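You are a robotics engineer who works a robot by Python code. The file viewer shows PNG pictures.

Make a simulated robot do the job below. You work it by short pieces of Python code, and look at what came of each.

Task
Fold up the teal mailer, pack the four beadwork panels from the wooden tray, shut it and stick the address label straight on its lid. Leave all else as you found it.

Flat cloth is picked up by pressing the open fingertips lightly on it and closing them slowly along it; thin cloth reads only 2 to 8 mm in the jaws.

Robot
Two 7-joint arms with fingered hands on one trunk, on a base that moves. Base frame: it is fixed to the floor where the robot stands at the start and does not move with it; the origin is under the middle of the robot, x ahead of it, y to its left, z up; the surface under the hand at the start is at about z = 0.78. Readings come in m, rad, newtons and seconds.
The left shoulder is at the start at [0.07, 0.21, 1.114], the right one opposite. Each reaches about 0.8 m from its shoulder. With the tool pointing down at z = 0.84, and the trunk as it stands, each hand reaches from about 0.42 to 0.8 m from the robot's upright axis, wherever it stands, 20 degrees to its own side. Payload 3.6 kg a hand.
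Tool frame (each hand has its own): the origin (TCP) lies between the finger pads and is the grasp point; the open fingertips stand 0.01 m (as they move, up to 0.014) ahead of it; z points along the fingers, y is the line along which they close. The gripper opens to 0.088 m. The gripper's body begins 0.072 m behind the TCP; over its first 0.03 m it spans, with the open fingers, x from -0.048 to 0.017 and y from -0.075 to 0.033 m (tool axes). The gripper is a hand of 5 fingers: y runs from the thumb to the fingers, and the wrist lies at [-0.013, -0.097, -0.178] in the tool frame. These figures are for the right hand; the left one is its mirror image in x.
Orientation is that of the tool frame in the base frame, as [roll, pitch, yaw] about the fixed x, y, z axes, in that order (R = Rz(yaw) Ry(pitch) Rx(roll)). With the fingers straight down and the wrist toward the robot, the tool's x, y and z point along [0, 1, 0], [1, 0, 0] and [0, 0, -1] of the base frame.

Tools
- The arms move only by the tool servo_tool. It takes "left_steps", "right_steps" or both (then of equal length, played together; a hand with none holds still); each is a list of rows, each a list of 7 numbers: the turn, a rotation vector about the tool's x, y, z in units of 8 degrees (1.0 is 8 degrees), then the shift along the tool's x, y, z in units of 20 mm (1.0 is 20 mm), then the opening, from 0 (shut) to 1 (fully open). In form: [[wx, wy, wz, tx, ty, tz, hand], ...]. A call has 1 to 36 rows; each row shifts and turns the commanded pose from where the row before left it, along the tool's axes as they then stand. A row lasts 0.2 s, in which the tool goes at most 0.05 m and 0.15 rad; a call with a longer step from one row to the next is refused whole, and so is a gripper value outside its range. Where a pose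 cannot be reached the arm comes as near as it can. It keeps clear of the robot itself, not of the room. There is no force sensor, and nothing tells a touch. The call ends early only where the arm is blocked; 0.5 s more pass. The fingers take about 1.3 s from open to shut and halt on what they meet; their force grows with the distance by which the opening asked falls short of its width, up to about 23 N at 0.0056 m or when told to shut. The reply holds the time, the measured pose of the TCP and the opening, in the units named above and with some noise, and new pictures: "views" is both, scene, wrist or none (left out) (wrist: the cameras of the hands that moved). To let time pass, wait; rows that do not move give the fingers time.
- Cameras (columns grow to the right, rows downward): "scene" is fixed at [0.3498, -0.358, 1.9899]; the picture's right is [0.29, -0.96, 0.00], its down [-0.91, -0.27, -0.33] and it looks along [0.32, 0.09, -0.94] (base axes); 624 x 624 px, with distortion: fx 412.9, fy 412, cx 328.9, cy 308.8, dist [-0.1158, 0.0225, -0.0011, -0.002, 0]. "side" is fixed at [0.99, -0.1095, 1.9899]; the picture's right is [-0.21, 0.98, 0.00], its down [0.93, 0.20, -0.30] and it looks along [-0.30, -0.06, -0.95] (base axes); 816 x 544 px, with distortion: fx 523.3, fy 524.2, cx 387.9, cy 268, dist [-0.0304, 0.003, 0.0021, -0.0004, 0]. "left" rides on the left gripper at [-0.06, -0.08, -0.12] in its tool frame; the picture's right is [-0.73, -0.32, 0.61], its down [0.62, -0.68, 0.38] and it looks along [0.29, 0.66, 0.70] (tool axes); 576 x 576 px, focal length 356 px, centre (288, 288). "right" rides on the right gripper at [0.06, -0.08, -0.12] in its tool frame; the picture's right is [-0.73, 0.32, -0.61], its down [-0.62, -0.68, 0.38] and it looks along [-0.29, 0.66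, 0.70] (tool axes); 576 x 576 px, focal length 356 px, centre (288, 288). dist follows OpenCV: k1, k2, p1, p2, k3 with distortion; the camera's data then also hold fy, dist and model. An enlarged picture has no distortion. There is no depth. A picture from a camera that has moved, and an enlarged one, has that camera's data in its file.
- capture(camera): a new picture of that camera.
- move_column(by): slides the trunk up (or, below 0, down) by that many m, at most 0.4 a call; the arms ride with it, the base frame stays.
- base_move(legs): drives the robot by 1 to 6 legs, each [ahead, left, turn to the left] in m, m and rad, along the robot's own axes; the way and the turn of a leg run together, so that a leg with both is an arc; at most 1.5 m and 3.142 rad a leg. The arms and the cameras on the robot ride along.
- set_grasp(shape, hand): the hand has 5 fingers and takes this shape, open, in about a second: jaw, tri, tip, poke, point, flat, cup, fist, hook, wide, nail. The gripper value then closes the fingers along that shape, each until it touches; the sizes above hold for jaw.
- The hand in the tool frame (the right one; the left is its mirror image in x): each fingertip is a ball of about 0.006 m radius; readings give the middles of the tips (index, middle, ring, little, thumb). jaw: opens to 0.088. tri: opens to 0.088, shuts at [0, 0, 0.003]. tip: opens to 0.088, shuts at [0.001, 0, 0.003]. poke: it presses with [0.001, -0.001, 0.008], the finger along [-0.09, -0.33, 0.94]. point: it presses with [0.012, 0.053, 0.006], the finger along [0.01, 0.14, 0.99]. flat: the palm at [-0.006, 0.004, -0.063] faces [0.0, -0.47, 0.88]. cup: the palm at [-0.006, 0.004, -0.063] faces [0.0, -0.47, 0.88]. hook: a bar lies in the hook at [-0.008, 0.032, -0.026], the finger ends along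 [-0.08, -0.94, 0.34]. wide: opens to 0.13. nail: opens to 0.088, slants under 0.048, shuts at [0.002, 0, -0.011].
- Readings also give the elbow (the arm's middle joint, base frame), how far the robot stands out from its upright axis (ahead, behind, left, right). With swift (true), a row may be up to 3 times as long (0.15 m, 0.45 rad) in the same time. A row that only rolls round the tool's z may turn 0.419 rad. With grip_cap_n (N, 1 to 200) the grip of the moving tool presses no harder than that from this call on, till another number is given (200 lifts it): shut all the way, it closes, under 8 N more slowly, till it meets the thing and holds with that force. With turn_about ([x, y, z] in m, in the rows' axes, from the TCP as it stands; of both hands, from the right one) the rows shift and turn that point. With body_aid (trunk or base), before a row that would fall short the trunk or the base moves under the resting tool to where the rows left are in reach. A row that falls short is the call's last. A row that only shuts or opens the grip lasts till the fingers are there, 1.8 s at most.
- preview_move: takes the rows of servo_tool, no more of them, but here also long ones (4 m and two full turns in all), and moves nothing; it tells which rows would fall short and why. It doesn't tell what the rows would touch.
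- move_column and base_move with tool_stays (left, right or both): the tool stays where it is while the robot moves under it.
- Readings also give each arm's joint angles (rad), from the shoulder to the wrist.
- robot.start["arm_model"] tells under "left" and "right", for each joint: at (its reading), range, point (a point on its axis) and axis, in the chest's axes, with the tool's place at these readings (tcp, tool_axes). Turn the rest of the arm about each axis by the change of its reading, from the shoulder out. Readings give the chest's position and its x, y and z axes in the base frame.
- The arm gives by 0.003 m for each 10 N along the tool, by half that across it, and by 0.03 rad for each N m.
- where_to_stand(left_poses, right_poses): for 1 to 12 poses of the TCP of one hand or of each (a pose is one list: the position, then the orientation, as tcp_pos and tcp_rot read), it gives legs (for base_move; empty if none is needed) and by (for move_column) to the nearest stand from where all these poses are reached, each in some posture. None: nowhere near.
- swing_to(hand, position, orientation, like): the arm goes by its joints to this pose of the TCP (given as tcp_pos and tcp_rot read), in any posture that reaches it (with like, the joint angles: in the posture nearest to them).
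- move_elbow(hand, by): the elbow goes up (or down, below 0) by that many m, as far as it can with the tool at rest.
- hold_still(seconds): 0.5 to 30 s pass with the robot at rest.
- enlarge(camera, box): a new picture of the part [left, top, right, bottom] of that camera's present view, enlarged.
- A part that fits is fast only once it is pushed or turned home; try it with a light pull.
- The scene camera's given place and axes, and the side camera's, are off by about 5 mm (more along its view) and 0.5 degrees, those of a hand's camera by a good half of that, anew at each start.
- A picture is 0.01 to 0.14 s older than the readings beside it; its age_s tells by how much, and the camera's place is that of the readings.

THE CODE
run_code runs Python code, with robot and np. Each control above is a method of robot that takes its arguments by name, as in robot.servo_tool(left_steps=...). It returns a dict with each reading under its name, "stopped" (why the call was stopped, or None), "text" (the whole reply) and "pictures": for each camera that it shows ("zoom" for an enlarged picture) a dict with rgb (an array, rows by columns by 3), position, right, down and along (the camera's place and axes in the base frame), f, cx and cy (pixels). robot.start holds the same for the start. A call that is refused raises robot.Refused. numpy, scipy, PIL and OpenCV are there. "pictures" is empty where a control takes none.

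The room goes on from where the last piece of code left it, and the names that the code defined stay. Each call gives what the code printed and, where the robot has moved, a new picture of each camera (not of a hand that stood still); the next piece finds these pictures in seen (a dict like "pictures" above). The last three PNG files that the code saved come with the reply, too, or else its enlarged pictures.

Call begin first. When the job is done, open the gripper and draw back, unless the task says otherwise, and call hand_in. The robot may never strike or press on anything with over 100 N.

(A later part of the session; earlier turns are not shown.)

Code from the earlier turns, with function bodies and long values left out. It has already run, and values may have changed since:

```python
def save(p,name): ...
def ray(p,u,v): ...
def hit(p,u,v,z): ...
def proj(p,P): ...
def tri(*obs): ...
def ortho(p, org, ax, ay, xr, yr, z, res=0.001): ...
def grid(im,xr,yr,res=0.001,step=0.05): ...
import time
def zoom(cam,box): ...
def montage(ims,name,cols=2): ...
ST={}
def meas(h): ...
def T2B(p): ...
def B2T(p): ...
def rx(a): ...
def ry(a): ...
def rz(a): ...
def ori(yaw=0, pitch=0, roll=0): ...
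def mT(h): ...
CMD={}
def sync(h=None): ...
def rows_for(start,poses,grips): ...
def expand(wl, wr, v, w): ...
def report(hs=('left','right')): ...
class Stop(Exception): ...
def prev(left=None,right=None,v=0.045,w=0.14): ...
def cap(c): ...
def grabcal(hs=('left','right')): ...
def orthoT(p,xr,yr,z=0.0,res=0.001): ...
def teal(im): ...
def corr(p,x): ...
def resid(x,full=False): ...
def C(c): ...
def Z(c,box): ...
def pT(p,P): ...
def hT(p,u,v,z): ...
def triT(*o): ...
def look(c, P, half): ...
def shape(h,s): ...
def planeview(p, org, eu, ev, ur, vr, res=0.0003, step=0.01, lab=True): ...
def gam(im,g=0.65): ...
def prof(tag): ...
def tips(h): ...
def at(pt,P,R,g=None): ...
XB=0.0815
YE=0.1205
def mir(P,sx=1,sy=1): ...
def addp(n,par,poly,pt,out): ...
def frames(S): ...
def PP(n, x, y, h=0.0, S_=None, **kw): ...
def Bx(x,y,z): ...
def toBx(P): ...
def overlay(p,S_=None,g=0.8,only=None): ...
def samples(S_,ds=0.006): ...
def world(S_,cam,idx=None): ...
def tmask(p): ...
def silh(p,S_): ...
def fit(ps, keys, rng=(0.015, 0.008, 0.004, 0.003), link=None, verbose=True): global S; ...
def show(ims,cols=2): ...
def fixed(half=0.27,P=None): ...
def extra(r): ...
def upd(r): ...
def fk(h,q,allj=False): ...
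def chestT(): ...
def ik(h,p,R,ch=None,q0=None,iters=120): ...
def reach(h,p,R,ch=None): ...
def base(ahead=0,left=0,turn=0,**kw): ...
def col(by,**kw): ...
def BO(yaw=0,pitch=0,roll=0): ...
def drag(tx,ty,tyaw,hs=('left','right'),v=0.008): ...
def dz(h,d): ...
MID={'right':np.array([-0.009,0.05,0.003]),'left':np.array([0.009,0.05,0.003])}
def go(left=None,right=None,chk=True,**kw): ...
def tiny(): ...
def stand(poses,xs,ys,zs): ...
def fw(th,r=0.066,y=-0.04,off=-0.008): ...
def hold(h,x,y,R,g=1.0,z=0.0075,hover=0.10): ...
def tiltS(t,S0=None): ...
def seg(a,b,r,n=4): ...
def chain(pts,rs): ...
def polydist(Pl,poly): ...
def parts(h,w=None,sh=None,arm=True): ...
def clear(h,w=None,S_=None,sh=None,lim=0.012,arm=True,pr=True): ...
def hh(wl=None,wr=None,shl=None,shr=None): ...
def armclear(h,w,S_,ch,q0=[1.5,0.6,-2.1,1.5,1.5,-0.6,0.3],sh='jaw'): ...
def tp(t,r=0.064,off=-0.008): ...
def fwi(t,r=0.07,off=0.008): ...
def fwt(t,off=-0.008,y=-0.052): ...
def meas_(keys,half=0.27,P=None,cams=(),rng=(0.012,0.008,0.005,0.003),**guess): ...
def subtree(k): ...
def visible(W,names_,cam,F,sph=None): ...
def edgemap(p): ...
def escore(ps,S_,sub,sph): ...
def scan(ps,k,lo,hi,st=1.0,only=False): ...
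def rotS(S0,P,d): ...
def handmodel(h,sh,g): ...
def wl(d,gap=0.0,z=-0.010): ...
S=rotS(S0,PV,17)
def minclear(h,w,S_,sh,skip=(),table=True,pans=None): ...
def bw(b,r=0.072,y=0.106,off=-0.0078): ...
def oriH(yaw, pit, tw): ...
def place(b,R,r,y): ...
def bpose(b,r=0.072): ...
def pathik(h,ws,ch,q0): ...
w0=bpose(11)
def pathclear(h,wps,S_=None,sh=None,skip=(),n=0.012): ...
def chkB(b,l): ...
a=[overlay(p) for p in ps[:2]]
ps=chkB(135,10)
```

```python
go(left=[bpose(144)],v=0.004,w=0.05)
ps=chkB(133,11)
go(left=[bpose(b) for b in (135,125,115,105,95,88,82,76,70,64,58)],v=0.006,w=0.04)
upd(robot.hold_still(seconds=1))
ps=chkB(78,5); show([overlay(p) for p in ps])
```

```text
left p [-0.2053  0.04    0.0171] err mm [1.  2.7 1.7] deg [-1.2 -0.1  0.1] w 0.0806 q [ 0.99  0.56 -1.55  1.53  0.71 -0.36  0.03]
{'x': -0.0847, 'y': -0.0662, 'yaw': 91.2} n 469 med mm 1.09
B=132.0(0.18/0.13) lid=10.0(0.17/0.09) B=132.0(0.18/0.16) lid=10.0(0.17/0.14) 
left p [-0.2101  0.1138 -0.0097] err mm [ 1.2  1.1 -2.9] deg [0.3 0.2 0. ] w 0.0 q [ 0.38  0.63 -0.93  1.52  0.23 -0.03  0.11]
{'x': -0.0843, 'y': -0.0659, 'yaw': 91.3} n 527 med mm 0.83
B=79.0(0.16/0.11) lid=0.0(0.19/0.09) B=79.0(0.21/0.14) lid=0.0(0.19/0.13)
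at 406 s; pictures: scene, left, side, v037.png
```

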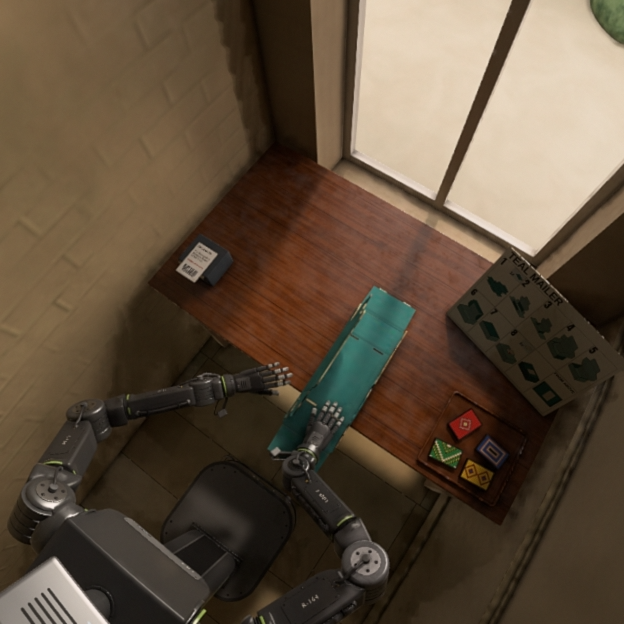

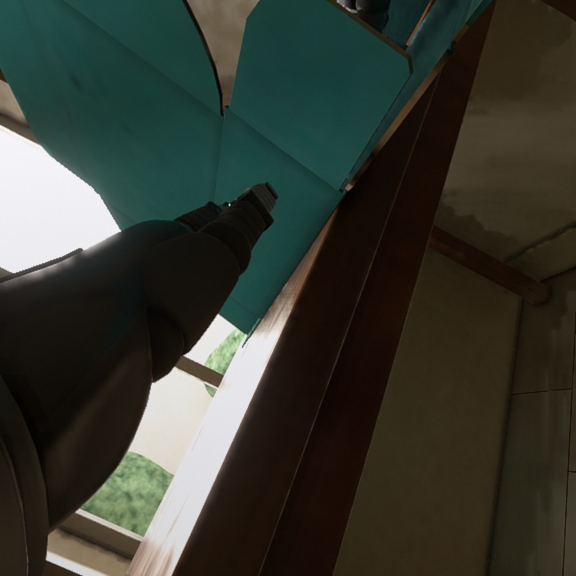

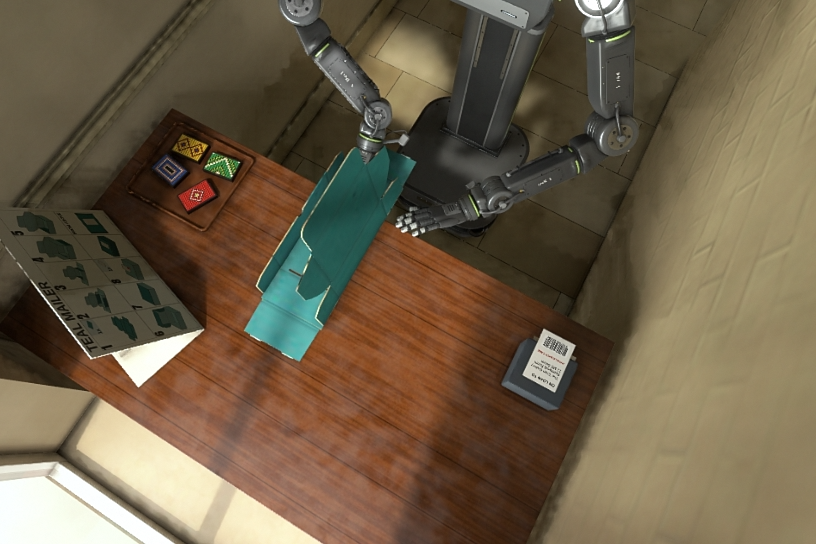

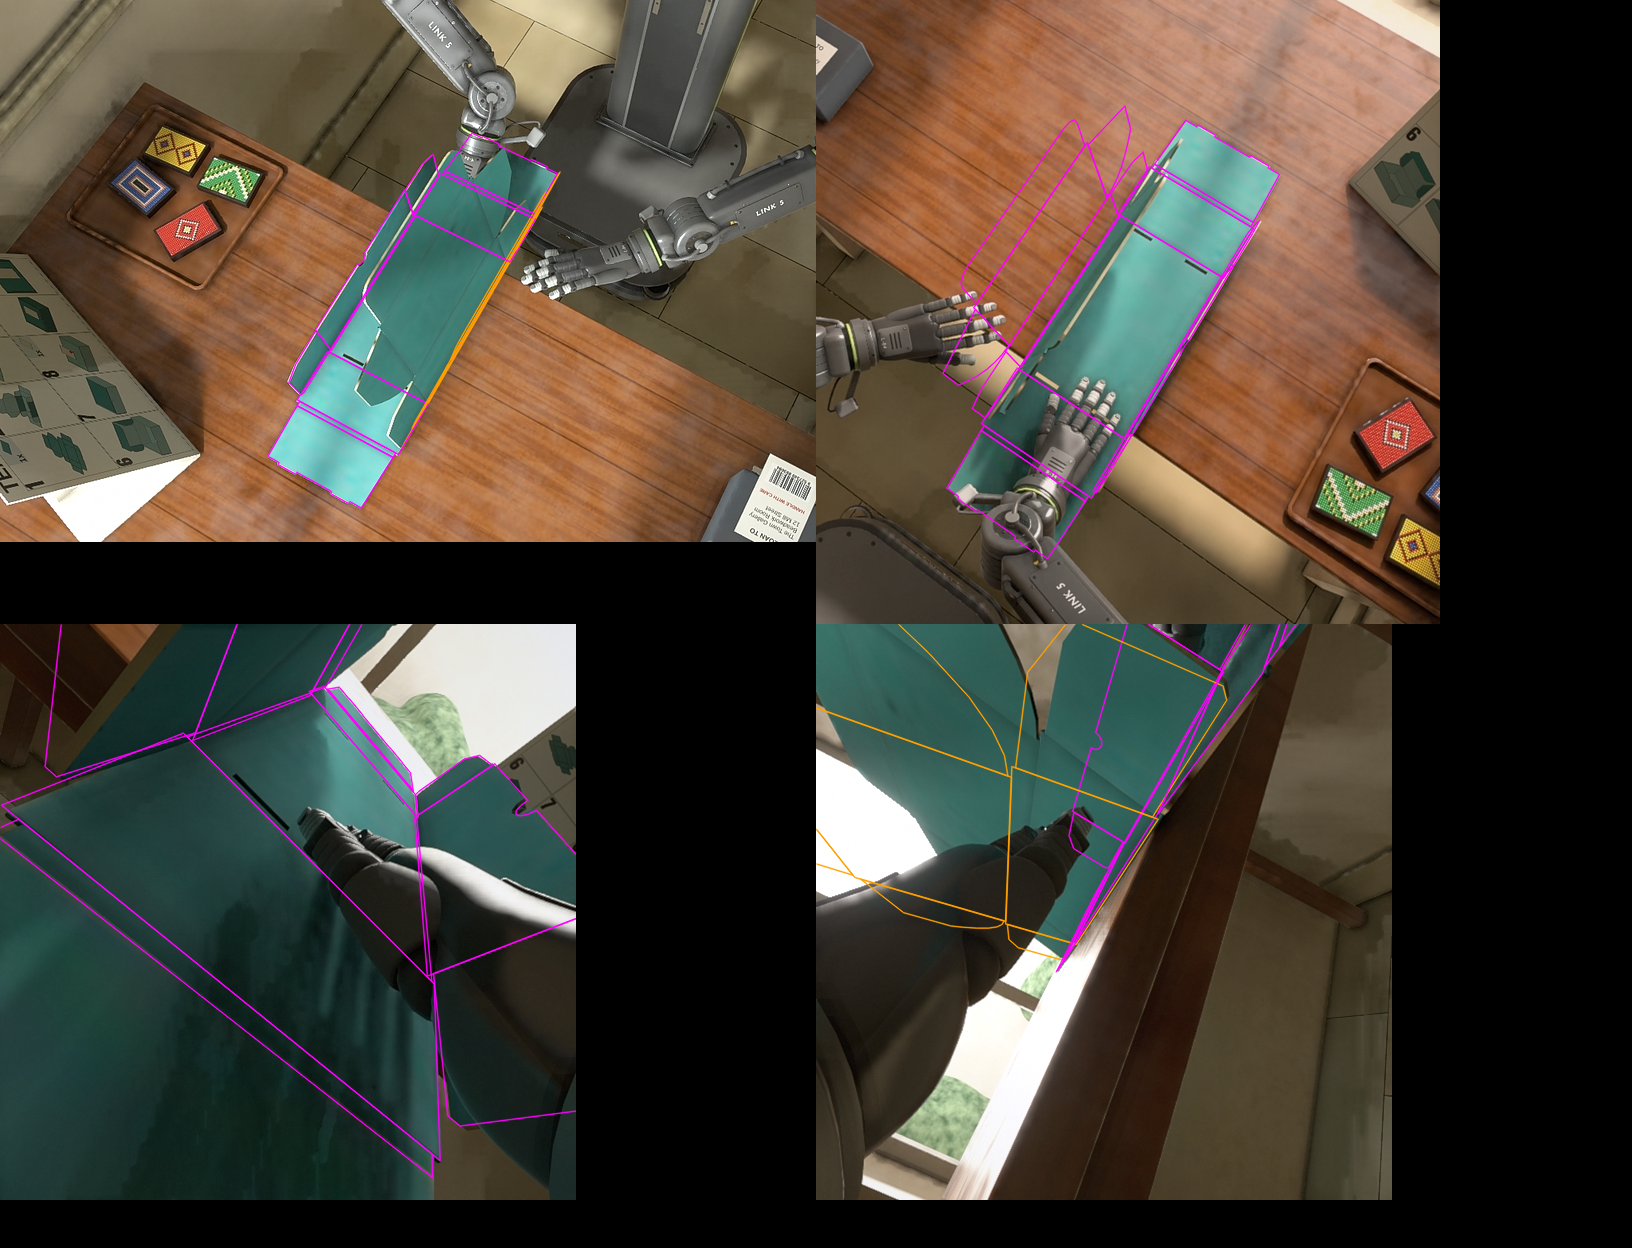

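```python
def scan2(ps,k1,r1,k2,r2,st=2):
    sph=np.concatenate([v for h in('left','right') for v in parts(h).values()]); sub=subtree(k1)|subtree(k2)
    o=sorted([(escore(ps,{**S,k1:a,k2:b},sub,sph),a,b) for a in np.arange(r1[0],r1[1]+.1,st) for b in np.arange(r2[0],r2[1]+.1,st)],reverse=True)
    S[k1],S[k2]=float(o[0][1]),float(o[0][2]); print([(round(float(s),2),float(a),float(b)) for s,a,b in o[:3]])
scan2(ps,'B',(88,106),'lid',(-2,14)); scan(ps,'B',S['B']-2,S['B']+2,0.5); scan(ps,'lid',S['lid']-2,S['lid']+2,0.5); scan(ps,'F',75,95)
show([overlay(p) for p in ps])
```

```text
[(0.24, 100.0, 2.0), (0.23, 98.0, 4.0), (0.23, 102.0, -2.0)]
B=100.0(0.24/0.21) lid=2.0(0.21/0.19) F=84.0(0.30/0.22)
at 406 s; pictures: v038.png
```

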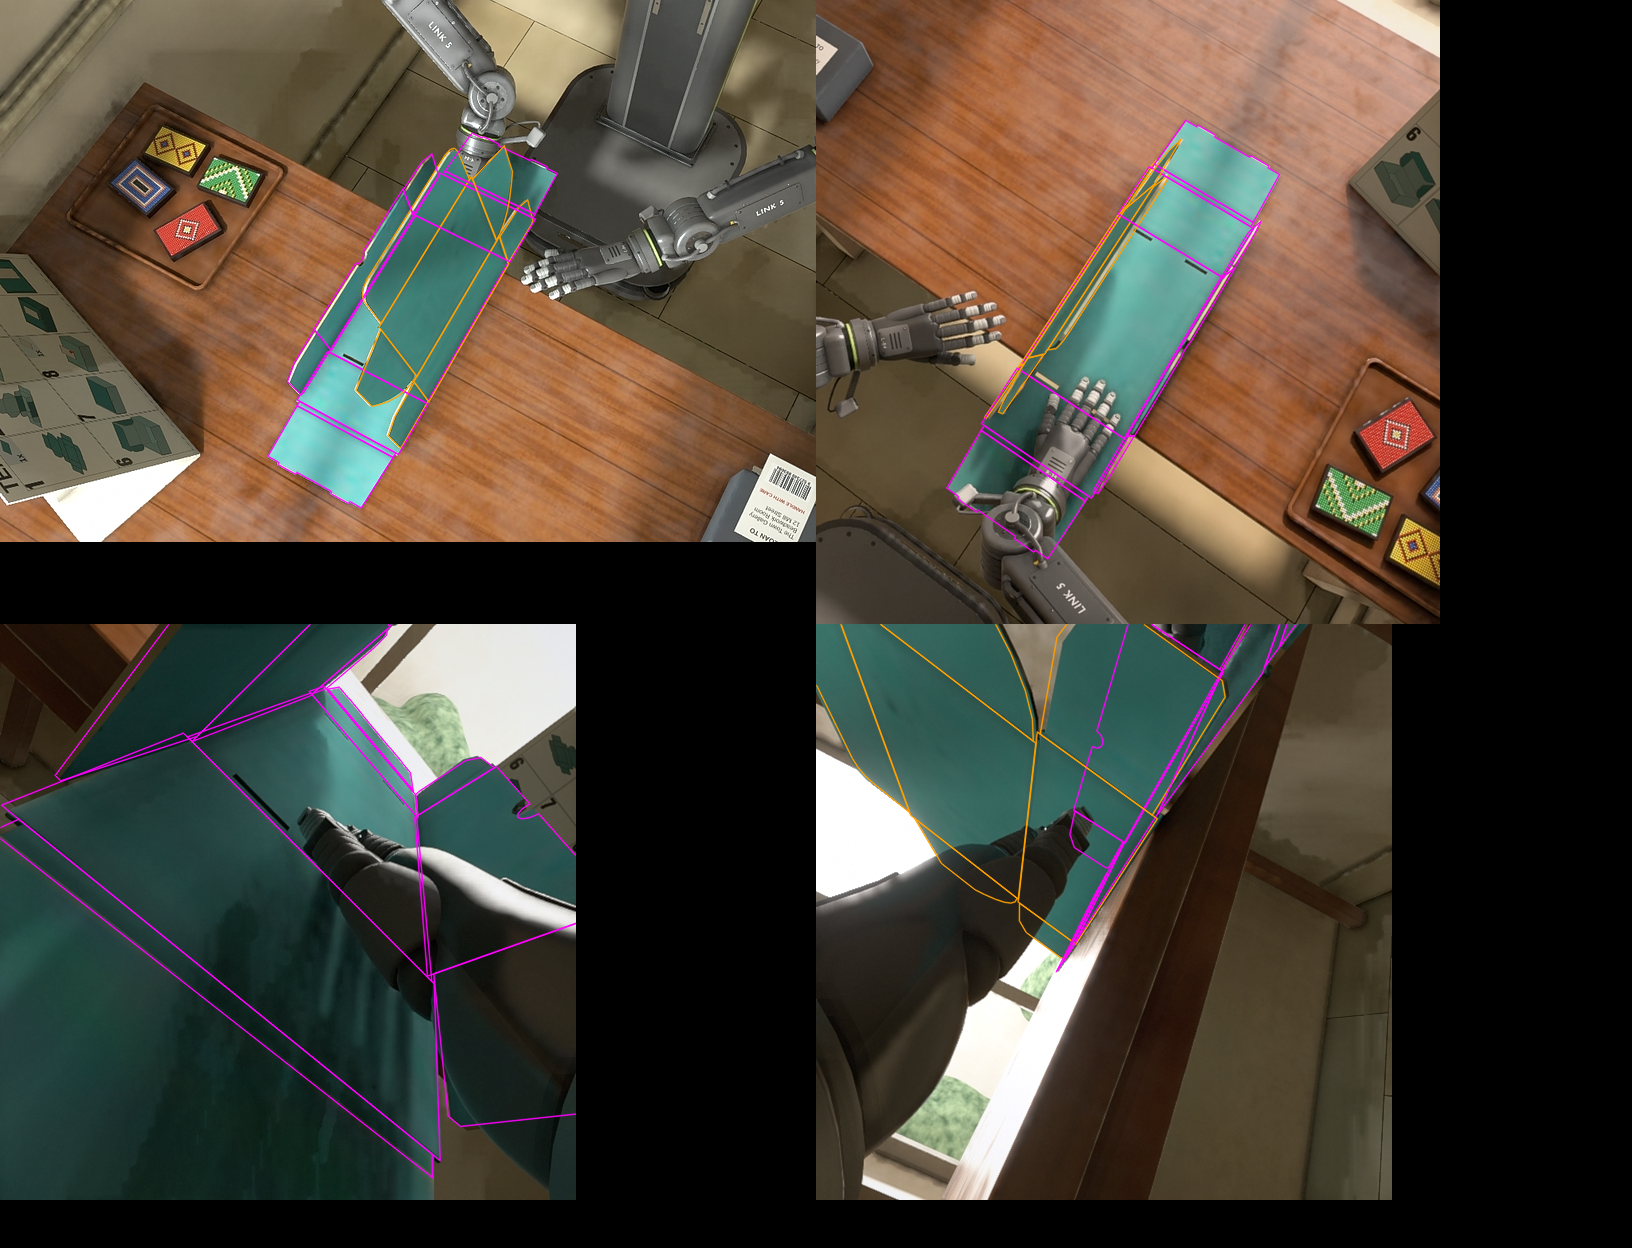

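```python
PT={'right':np.array([0.012,0.054,0.0]),'left':np.array([-0.012,0.054,0.0])}
def stand2(poses,xs,ys,zs,hs,top=6):
    res=[]
    for x in xs:
      for y in ys:
        for z in zs:
          for hd in hs:
            ch=(np.array([x,y,z]),rz(hd)); ms=[]
            for h,w in poses:
                best=-9
                for q0 in ([1.4,0.6,-1.9,1.5,1.2,-0.7,0.5],[0.4,0.5,-0.9,1.7,0.2,-0.3,0.2]):
                    q,e,m,el=ik(h,w[0],w[1],ch,q0,iters=45); best=max(best,-e*10 if e>0.002 else m)
                    if best>0.3: break
                ms.append(best)
                if best<-0.02: break
            res.append((min(ms),x,y,z,hd,np.round(ms,2)))
    res.sort(key=lambda r:-r[0])
    for r in res[:top]: print(np.round(r[:5],2),r[5])
S.update(B=100,lid=2,F=84)
def sideS(s,o,t): return {**S,'o'+s:o,'b'+s:t/2,'i'+s:t/2}
for (xb,yb,yaw) in ((-0.005,-0.06,60),(-0.005,-0.07,70),(-0.01,-0.075,60),(-0.01,-0.075,75)):
    w=(Bx(xb,yb,0.012),ori(yaw,-1.3),0.7); sk=[(k,n) for k in('f0','f1','f2','f3','th') for n in('base','table')]
    print(xb,yb,yaw,[(round(c[0]*1000),str(c[1]),c[2]) for c in [minclear('right',w,Sx,'jaw',sk) for Sx in (S,{**sideS('L',90,50),'B':88},{**sideS('L',90,90),'B':88})]])
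whold=(Bx(-0.008,-0.07,0.012),ori(68,-1.3),0.7)
def earp(n,a,r=0.063,z=0.035,off=-0.008,S_=None):
    sx=-1 if n[1]=='F' else 1; sy=1 if n[2]=='L' else -1
    return PP(n,sx*(XB+z),sy*(YE+r),off,S_={**(S_ or S),n:a})
poses=[('right',whold),('left',at(PT['left'],earp('eFL',0),ori(0,28))),('left',at(PT['left'],earp('eBL',0),ori(-35,28))),('left',at(PT['left'],earp('eBL',130),ori(0,28))),('left',(Bx(0,0.12,0.04),ori(0,5))),('left',at(MID['left'],Bx(0,0.19,0.12),ori(0,40)))]
t0=time.time(); stand2(poses,(-0.64,-0.68,-0.72),(-0.12,-0.05),(0.34,0.42),(10,25)); print(time.time()-t0)
```

```text
-0.005 -0.06 60 [(17, 'f3', 'oR'), (-3, 'cam', 'iL'), (17, 'f3', 'oR')]
-0.005 -0.07 70 [(14, 'f2', 'oR'), (14, 'f2', 'oR'), (14, 'f2', 'oR')]
-0.01 -0.075 60 [(6, 'f2', 'oR'), (6, 'f2', 'oR'), (6, 'f2', 'oR')]
-0.01 -0.075 75 [(11, 'f2', 'oR'), (11, 'f2', 'oR'), (11, 'f2', 'oR')]
[ 0.26 -0.68 -0.12  0.42 25.  ] [0.78 0.26 0.67 0.41 0.26 0.33]
[ 0.25 -0.72 -0.12  0.42 25.  ] [0.5  0.25 0.8  0.49 0.35 0.31]
[ 0.23 -0.68 -0.12  0.34 25.  ] [0.69 0.25 0.44 0.37 0.23 0.29]
[ 0.22 -0.72 -0.12  0.34 25.  ] [0.6  0.22 0.58 0.31 0.28 0.33]
[ 0.21 -0.68 -0.05  0.42 25.  ] [0.77 0.23 0.65 0.34 0.21 0.3 ]
[ 0.18 -0.64 -0.12  0.34 25.  ] [0.75 0.3  0.32 0.41 0.18 0.19]
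5.897038221359253
at 406 s; pictures: none, as the robot has not moved
```

```python
ps=fixed(0.33,Bx(0.05,0,0.04))
show([overlay(p) for p in ps]+[gam(C('scene')['rgb'],0.8),gam(C('side')['rgb'],0.8)])
report()
```

```text
left p [-0.2102  0.1137 -0.0096] err mm [ 1.2  1.  -2.8] deg [0.3 0.2 0. ] w 0.0 q [ 0.38  0.63 -0.92  1.52  0.23 -0.03  0.11]
right p [-0.2523 -0.0861 -0.0272] err mm [3.3 0.7 7.2] deg [ 0.1 -2.5 -0.1] w 0.0 q [ 1.2   0.59 -2.05  1.76  0.07 -1.02  1.87]
at 406 s; pictures: v039.png
```

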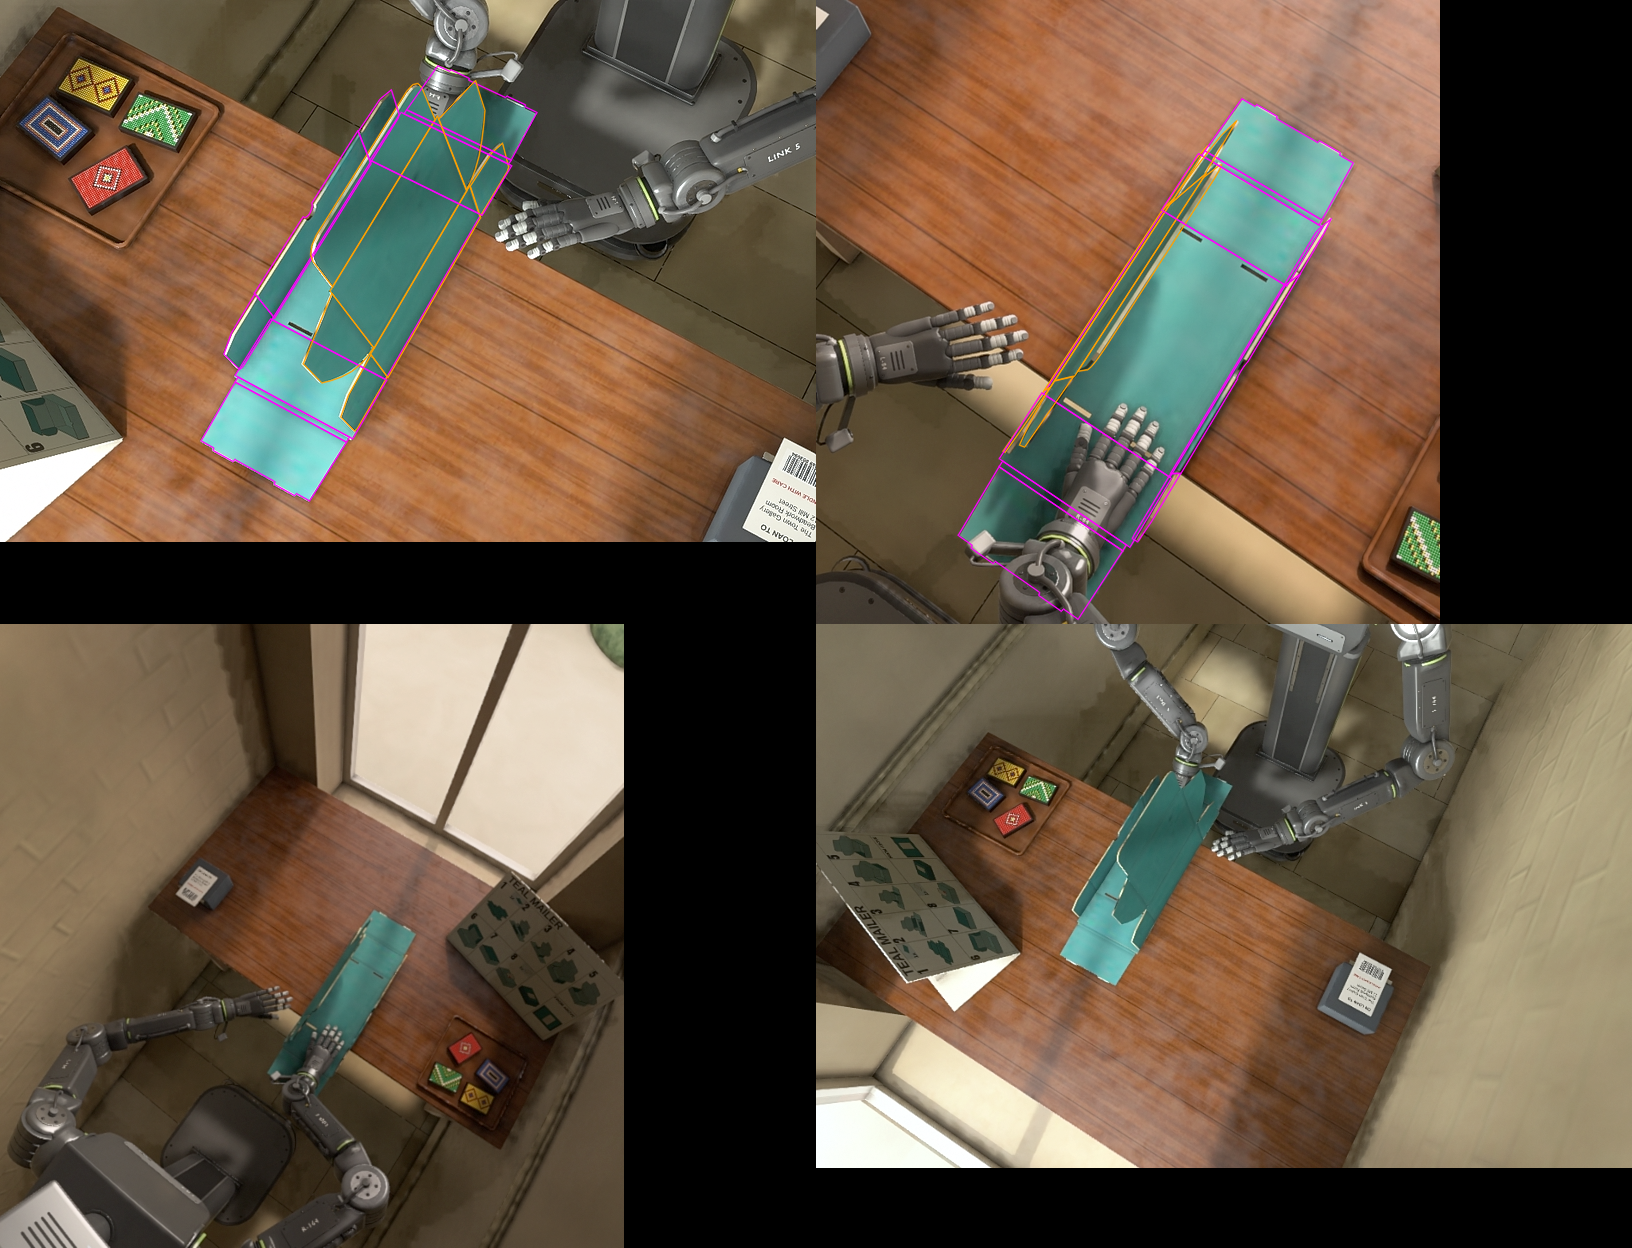

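```python
pl,Rl=mT('left'); pr_,Rr=mT('right')
print(chestT()[0], tips('right'))
wl=[(pl+[-0.03,0.06,0.03],),(pl+[-0.06,0.12,0.12],)]
wr=[(CMD['right'][0]+[0,0,0.03],),(CMD['right'][0]+[-0.06,-0.0,0.10],),(CMD['right'][0]+[-0.08,-0.03,0.2],)]
pathclear('left',wl); pathclear('right',wr,skip=[(k,n) for k in parts('right') for n in ('base','oL','table')])
whold=(Bx(-0.008,-0.07,0.012),ori(68,-1.3),0.7)
clear('right',whold,sh='jaw',arm=False,lim=0.03)
```

```text
[-0.7601  0.0208  0.4091] [[-0.1759 -0.0696  0.011 ]
 [-0.1674 -0.0878  0.0059]
 [-0.1724 -0.1072  0.008 ]
 [-0.1911 -0.1271  0.0144]
 [-0.216  -0.049   0.0192]]
left min clear 49.0 mm f0 table at 1 / 17
right min clear 16.0 mm f3 F at 1 / 20
right f0/base:-1 f1/base:-1 th/base:1 f0/table:2 f1/table:2 f2/base:2 th/table:4 f2/table:5 f2/oR:13 f3/base:13 f3/oR:14 palm/F:23 f1/oR:24 wrist/F:25
at 406 s; pictures: none, as the robot has not moved
```

```python
go(left=wl,right=wr,v=0.02)
shape('left','point'); shape('right','jaw')
print(B2T(ST['left_elbow']),B2T(ST['right_elbow']))
print({k:v for k,v in ST.items() if 'stand' in k or 'out' in k})
ps=fixed(0.33,Bx(0.05,0,0.04))
show([overlay(p) for p in ps])
```

```text
left p [-0.269   0.2348  0.1094] err mm [ 1.2  1.1 -1. ] deg [-0.1  0.1  0.1] w 0.0 q [ 0.2   1.19 -0.72  2.01  0.38 -0.02  0.27]
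right p [-0.3364 -0.1156  0.1645] err mm [-0.7  1.2 -1.1] deg [-0.1 -0.  -0.1] w 0.0 q [ 1.62  0.93 -1.97  2.47  0.5  -1.33  1.68]
left point 0.0 [[-0.0127, 0.0539, -0.0006], [0.0084, -0.0057, -0.0467], [0.0215, -0.0086, -0.0492], [0.0316, -0.0088, -0.0508], [-0.0161, 0.0274, -0.0227]]
right jaw 0.0824 [[0.0056, 0.05, 0.0019], [-0.0092, 0.0529, 0.0033], [-0.0229, 0.0537, -0.0013], [-0.0368, 0.05, -0.0173], [0.0094, -0.0431, 0.0024]]
[-0.6455  0.5109  0.2819] [-0.4881 -0.4206  0.4062]
{'stands out': [0.517, 0.267, 0.564, 0.51], "left joints allow a turn about the tool's z of": [0.0, -1.396], "right joints allow a turn about the tool's z of": [1.222, -1.047], 'right hand out of reach, approached as far as the arm can': 'row 9 (row 9: the arm is stretched; short by 0.021 m and 0.035 rad)', 'left hand out of reach, approached as far as the arm can': 'row 1'}
at 412 s; pictures: scene, right, left, side, v040.png
```

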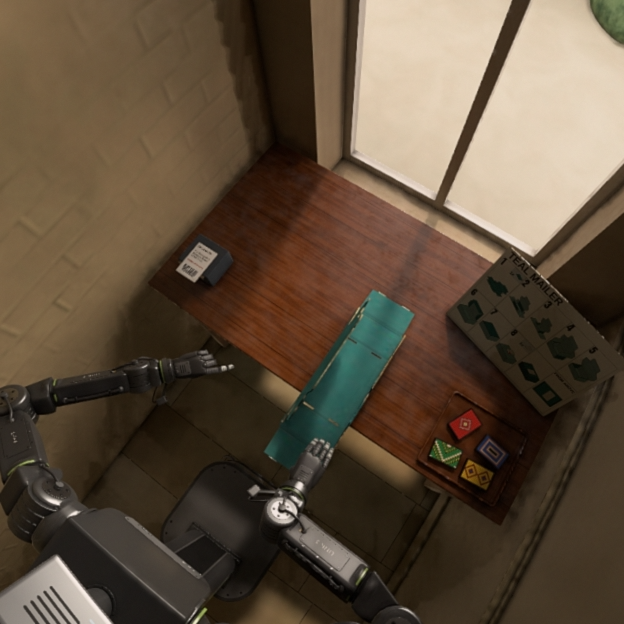

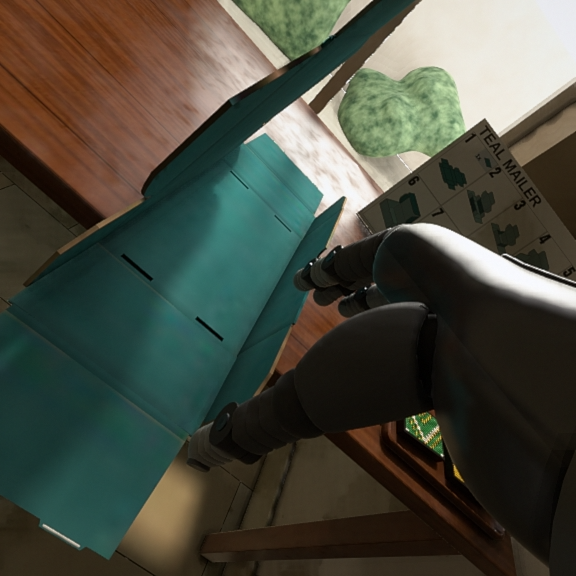

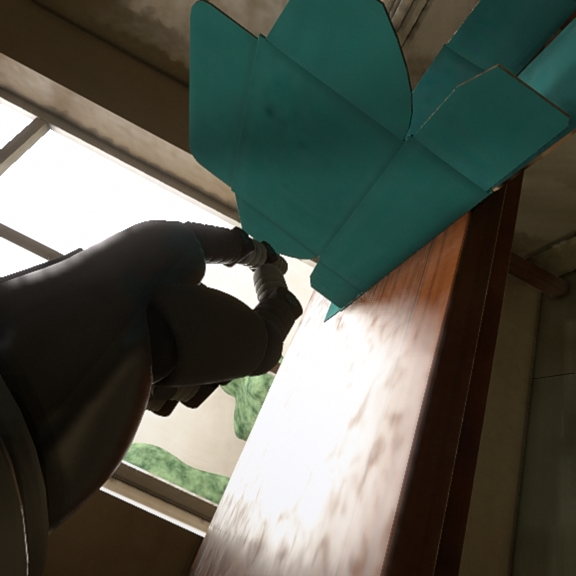

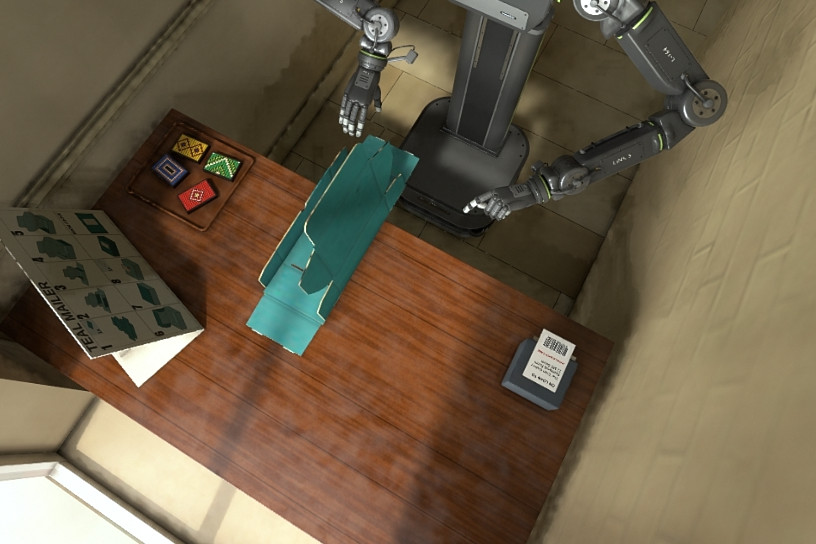

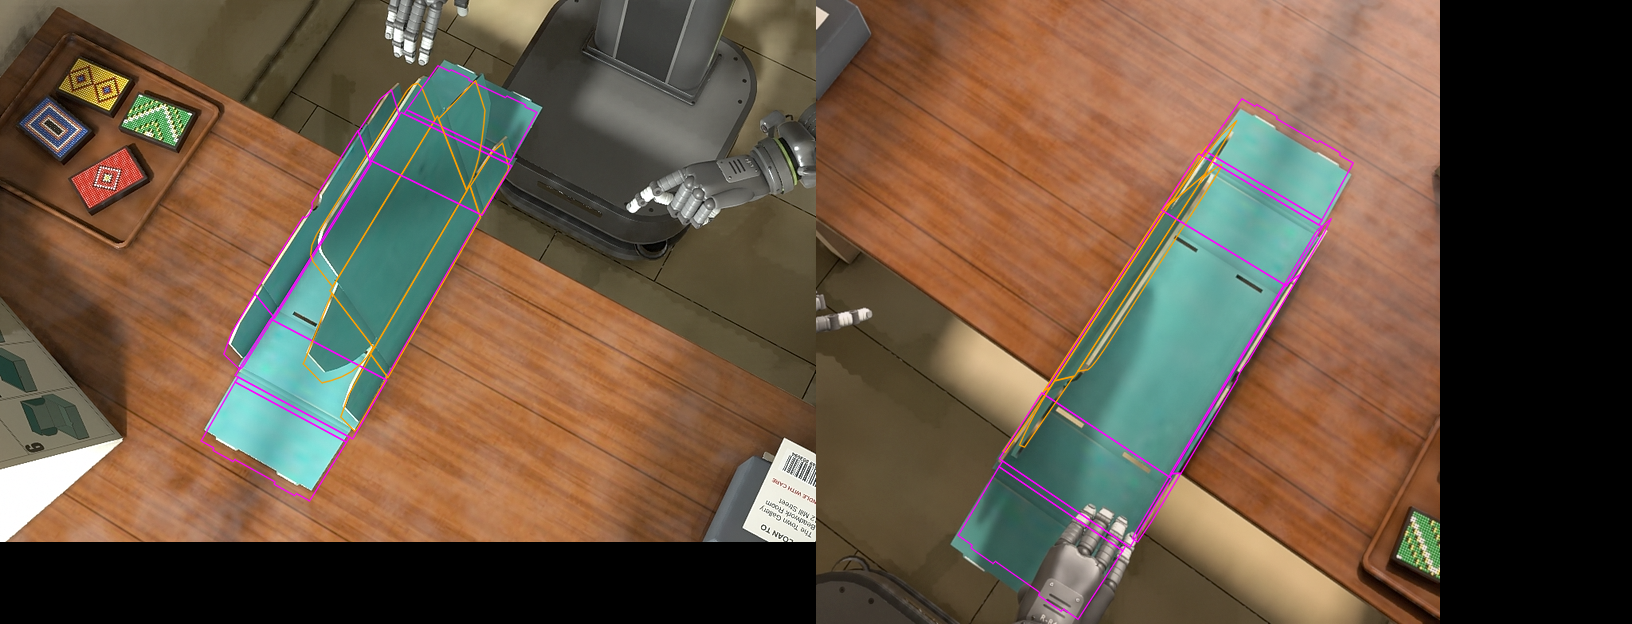

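```python
ps=meas_(['x','y','yaw'],0.33,Bx(0.0,0,0.04),x=S['x']-0.009)
print(S)
robot.hold_still(seconds=2)
ps=meas_(['x','y','yaw'],0.33,Bx(0.0,0,0.04))
scan(ps,'F',70,100); scan(ps,'B',85,115); scan(ps,'oL',-10,5)
print(S)
show([overlay(p) for p in ps])
```

```text
{'x': -0.0975, 'y': -0.0671, 'yaw': 90.6} n 544 med mm 1.15
{'x': -0.09754044185739057, 'y': -0.06713894815275404, 'yaw': 90.58715495300922, 'z': 0, 'rx': 0.0, 'ry': 0, 'F': 84, 'B': 100, 'lid': 2, 'tuck': 1.0273830385455034, 'eFL': -0.08102752337540517, 'eBL': -1.0, 'oL': -3, 'bL': 0, 'iL': 0.0, 'dL': 0.0, 'eFR': 0.03342044641218054, 'eBR': 0.0, 'oR': 0.0, 'bR': 0.0, 'iR': 0.0, 'dR': 0.0}
{'x': -0.0975, 'y': -0.0672, 'yaw': 90.6} n 540 med mm 1.17
F=86.0(0.31/0.17) B=99.0(0.26/0.12) oL=-4.0(0.24/0.18) {'x': -0.09752632417015877, 'y': -0.06718263989963634, 'yaw': 90.58526736750655, 'z': 0, 'rx': 0.0, 'ry': 0, 'F': 86.0, 'B': 99.0, 'lid': 2, 'tuck': 1.0273830385455034, 'eFL': -0.08102752337540517, 'eBL': -1.0, 'oL': -4.0, 'bL': 0, 'iL': 0.0, 'dL': 0.0, 'eFR': 0.03342044641218054, 'eBR': 0.0, 'oR': 0.0, 'bR': 0.0, 'iR': 0.0, 'dR': 0.0}
at 415 s; pictures: scene, side, v041.png
```

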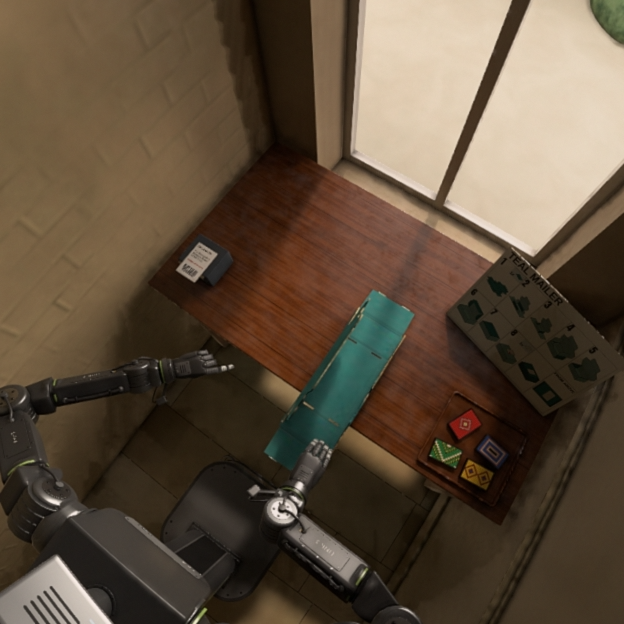

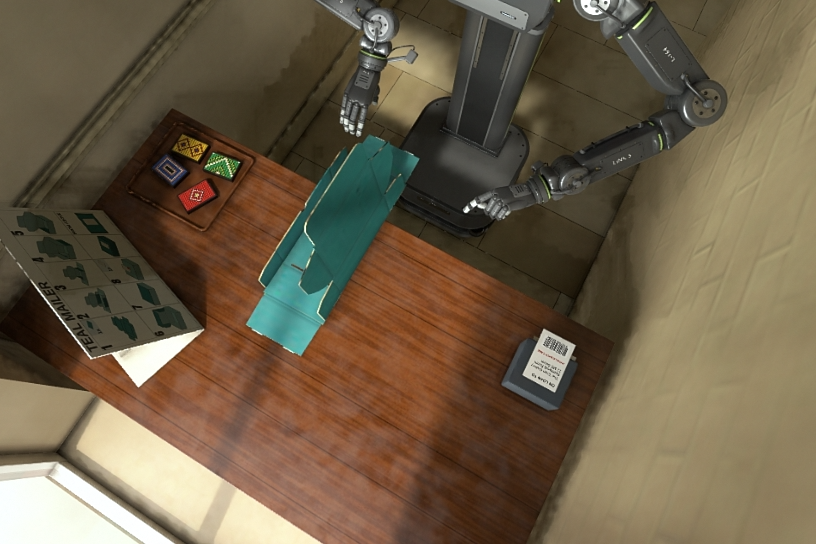

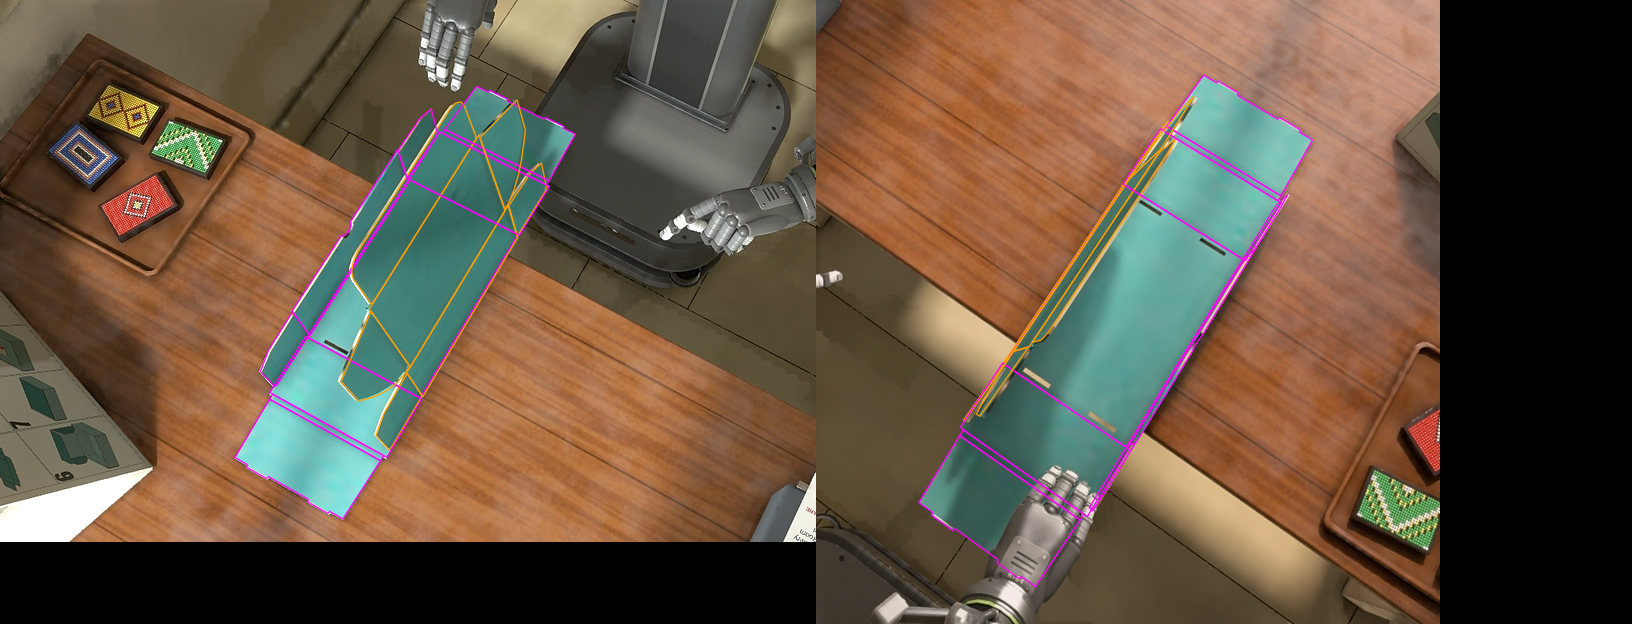

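```python
print(ST['robot x, y, heading'],ST['trunk travel left (down, up)'])
def axisT():
    x,y,hd=ST['robot x, y, heading']; p=B2T([x,y,0.78]); return p[:2],np.degrees(hd+0.297)
print(axisT(),chestT()[0])
def goto(x,y,hd,**kw):
    # drive so that the robot's axis stands at T (x,y) with heading hd (deg); turn first or together
    p,h0=axisT(); d=np.array([x,y])-p; a=np.radians(hd-h0); c,s=np.cos(np.radians(h0)),np.sin(np.radians(h0)); l=np.array([c*d[0]+s*d[1],-s*d[0]+c*d[1]])
    if abs(a)>1e-3:
        V=np.array([[np.sin(a),-(1-np.cos(a))],[1-np.cos(a),np.sin(a)]])/a; l=np.linalg.solve(V,l)
    base(float(l[0]),float(l[1]),float(a),**kw); print('axis',axisT())
w1=[((-0.30,-0.17,0.2),ori(20,8),0.7),((-0.19,-0.2,0.2),ori(50,0),0.7)]
pathclear('right',w1); prev(right=w1)
```

```text
[-0.0453, -0.053, -0.3] [-0.725, 0.215]
(array([-0.7602,  0.0225]), np.float64(-0.17188733853924712)) [-0.7604  0.0205  0.4073]
right min clear 80.6 mm f0 dL at 1 / 17
every row is in reach
right fingertips at the last pose, as now bent (base frame): [[0.474, -0.4, 0.978], [0.482, -0.413, 0.977], [0.49, -0.424, 0.98], [0.496, -0.436, 0.996], [0.393, -0.459, 0.979]]
at 417 s; pictures: scene, side
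```

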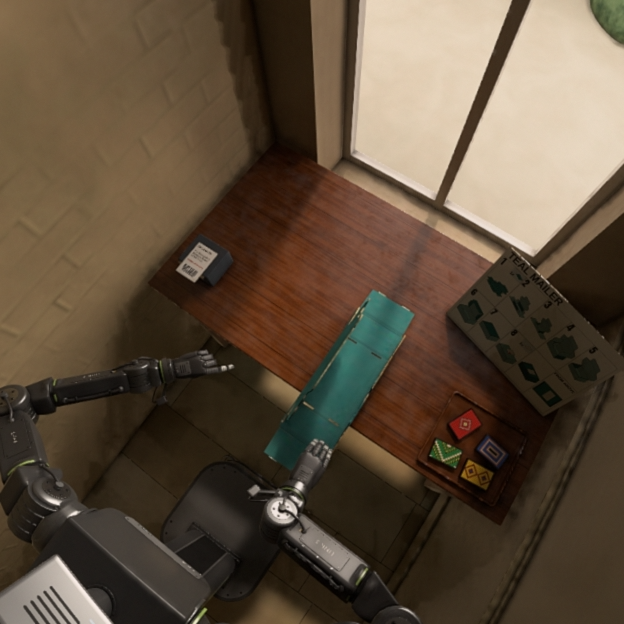

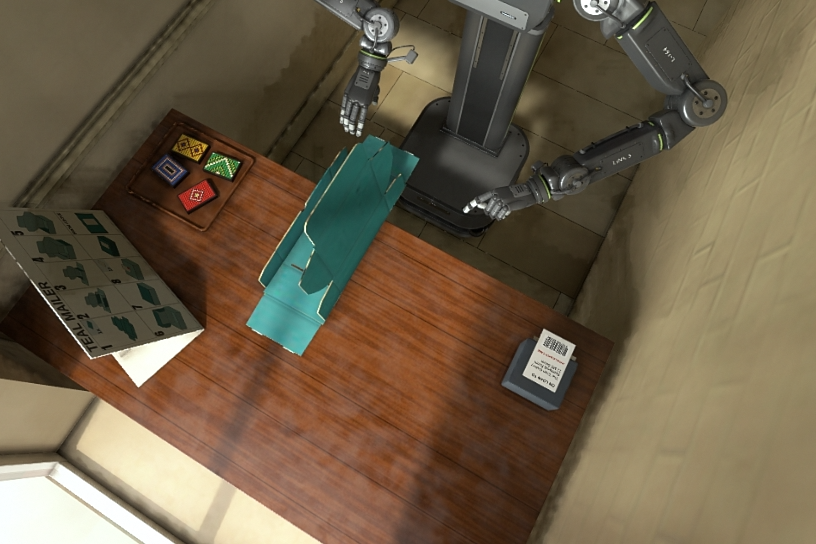

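```python
go(right=w1,v=0.03)
print(B2T(ST['right_elbow']),ST['stands out'])
ch=(np.array([-0.71,-0.12,0.42]),rz(25))
whold=(Bx(-0.008,-0.07,0.012),ori(68,-1.3),0.7)
for h,w in [('right',CMD['right']),('right',whold),('right',(whold[0]+[0,0,0.12],whold[1])),('left',CMD['left'])]:
    q,e,m,el=ik(h,w[0],w[1],ch); print(h,np.round(q,2),round(e,4),round(m,2),el)
tiny()
```

```text
right p [-0.1897 -0.2003  0.198 ] err mm [ 0.3 -0.3 -2. ] deg [0.1 0.2 0.3] w 0.062 q [ 1.74  0.95 -1.92  1.6   1.9  -0.74 -0.38]
[-0.4934 -0.4207  0.4385] [0.632, 0.267, 0.561, 0.516]
right [ 1.39  1.5  -1.54  2.21  1.25 -0.85  0.38] 0.0 0.3 [-0.3852 -0.5356  0.4121]
right [ 1.04  0.59 -1.3   0.83  1.7  -0.75 -0.76] 0.0 0.67 [-0.2827 -0.314   0.2902]
right [ 1.3   0.76 -1.46  1.15  1.7  -0.85 -0.49] 0.0 0.56 [-0.2674 -0.3561  0.3589]
left [ 1.1   0.94 -1.63  1.55  0.01  0.44  0.75] 0.0 0.93 [-0.6717  0.3852  0.3269]
at 422 s; pictures: scene, right, side, t042.png
```

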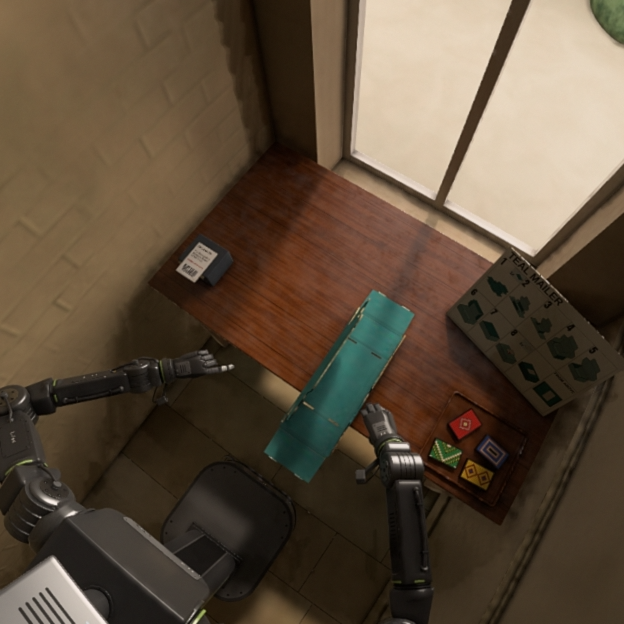

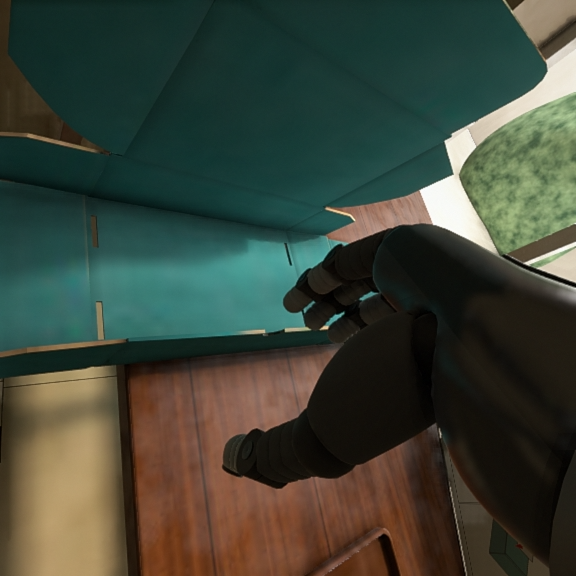

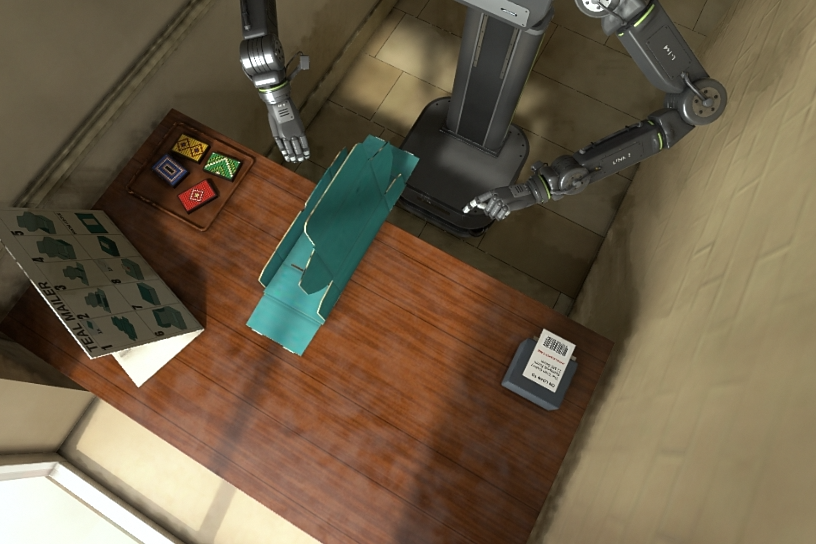

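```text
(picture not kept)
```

```python
go(right=((-0.14,-0.19,0.19),ori(55,0),0.7))
goto(-0.71,-0.12,25,tool_stays='both')
sync(); report(); print(B2T(ST['right_elbow']),B2T(ST['left_elbow']),ST['stands out'])
```

```text
right p [-0.1397 -0.1902  0.1898] err mm [ 0.3 -0.2 -0.2] deg [ 0.1 -0.1  0.2] w 0.062 q [ 1.62  0.78 -1.81  1.29  2.04 -0.82 -0.65]
[] None chest [-0.7082 -0.1195  0.4146]
axis (array([-0.7104, -0.1211]), np.float64(25.324734544782384))
left p [-0.2702  0.2373  0.1089] err mm [0. 0. 0.] deg [0. 0. 0.] w 0.0 q [ 1.17  0.95 -1.72  1.56  0.11  0.44  0.69]
right p [-0.1387 -0.1869  0.1897] err mm [0. 0. 0.] deg [0. 0. 0.] w 0.062 q [ 1.82  1.36 -2.    1.99  1.46 -0.73  0.13]
[-0.3539 -0.5068  0.4256] [-0.6714  0.3877  0.3325] [0.579, 0.267, 0.511, 0.574]
at 427 s; pictures: scene, right, left, side
```

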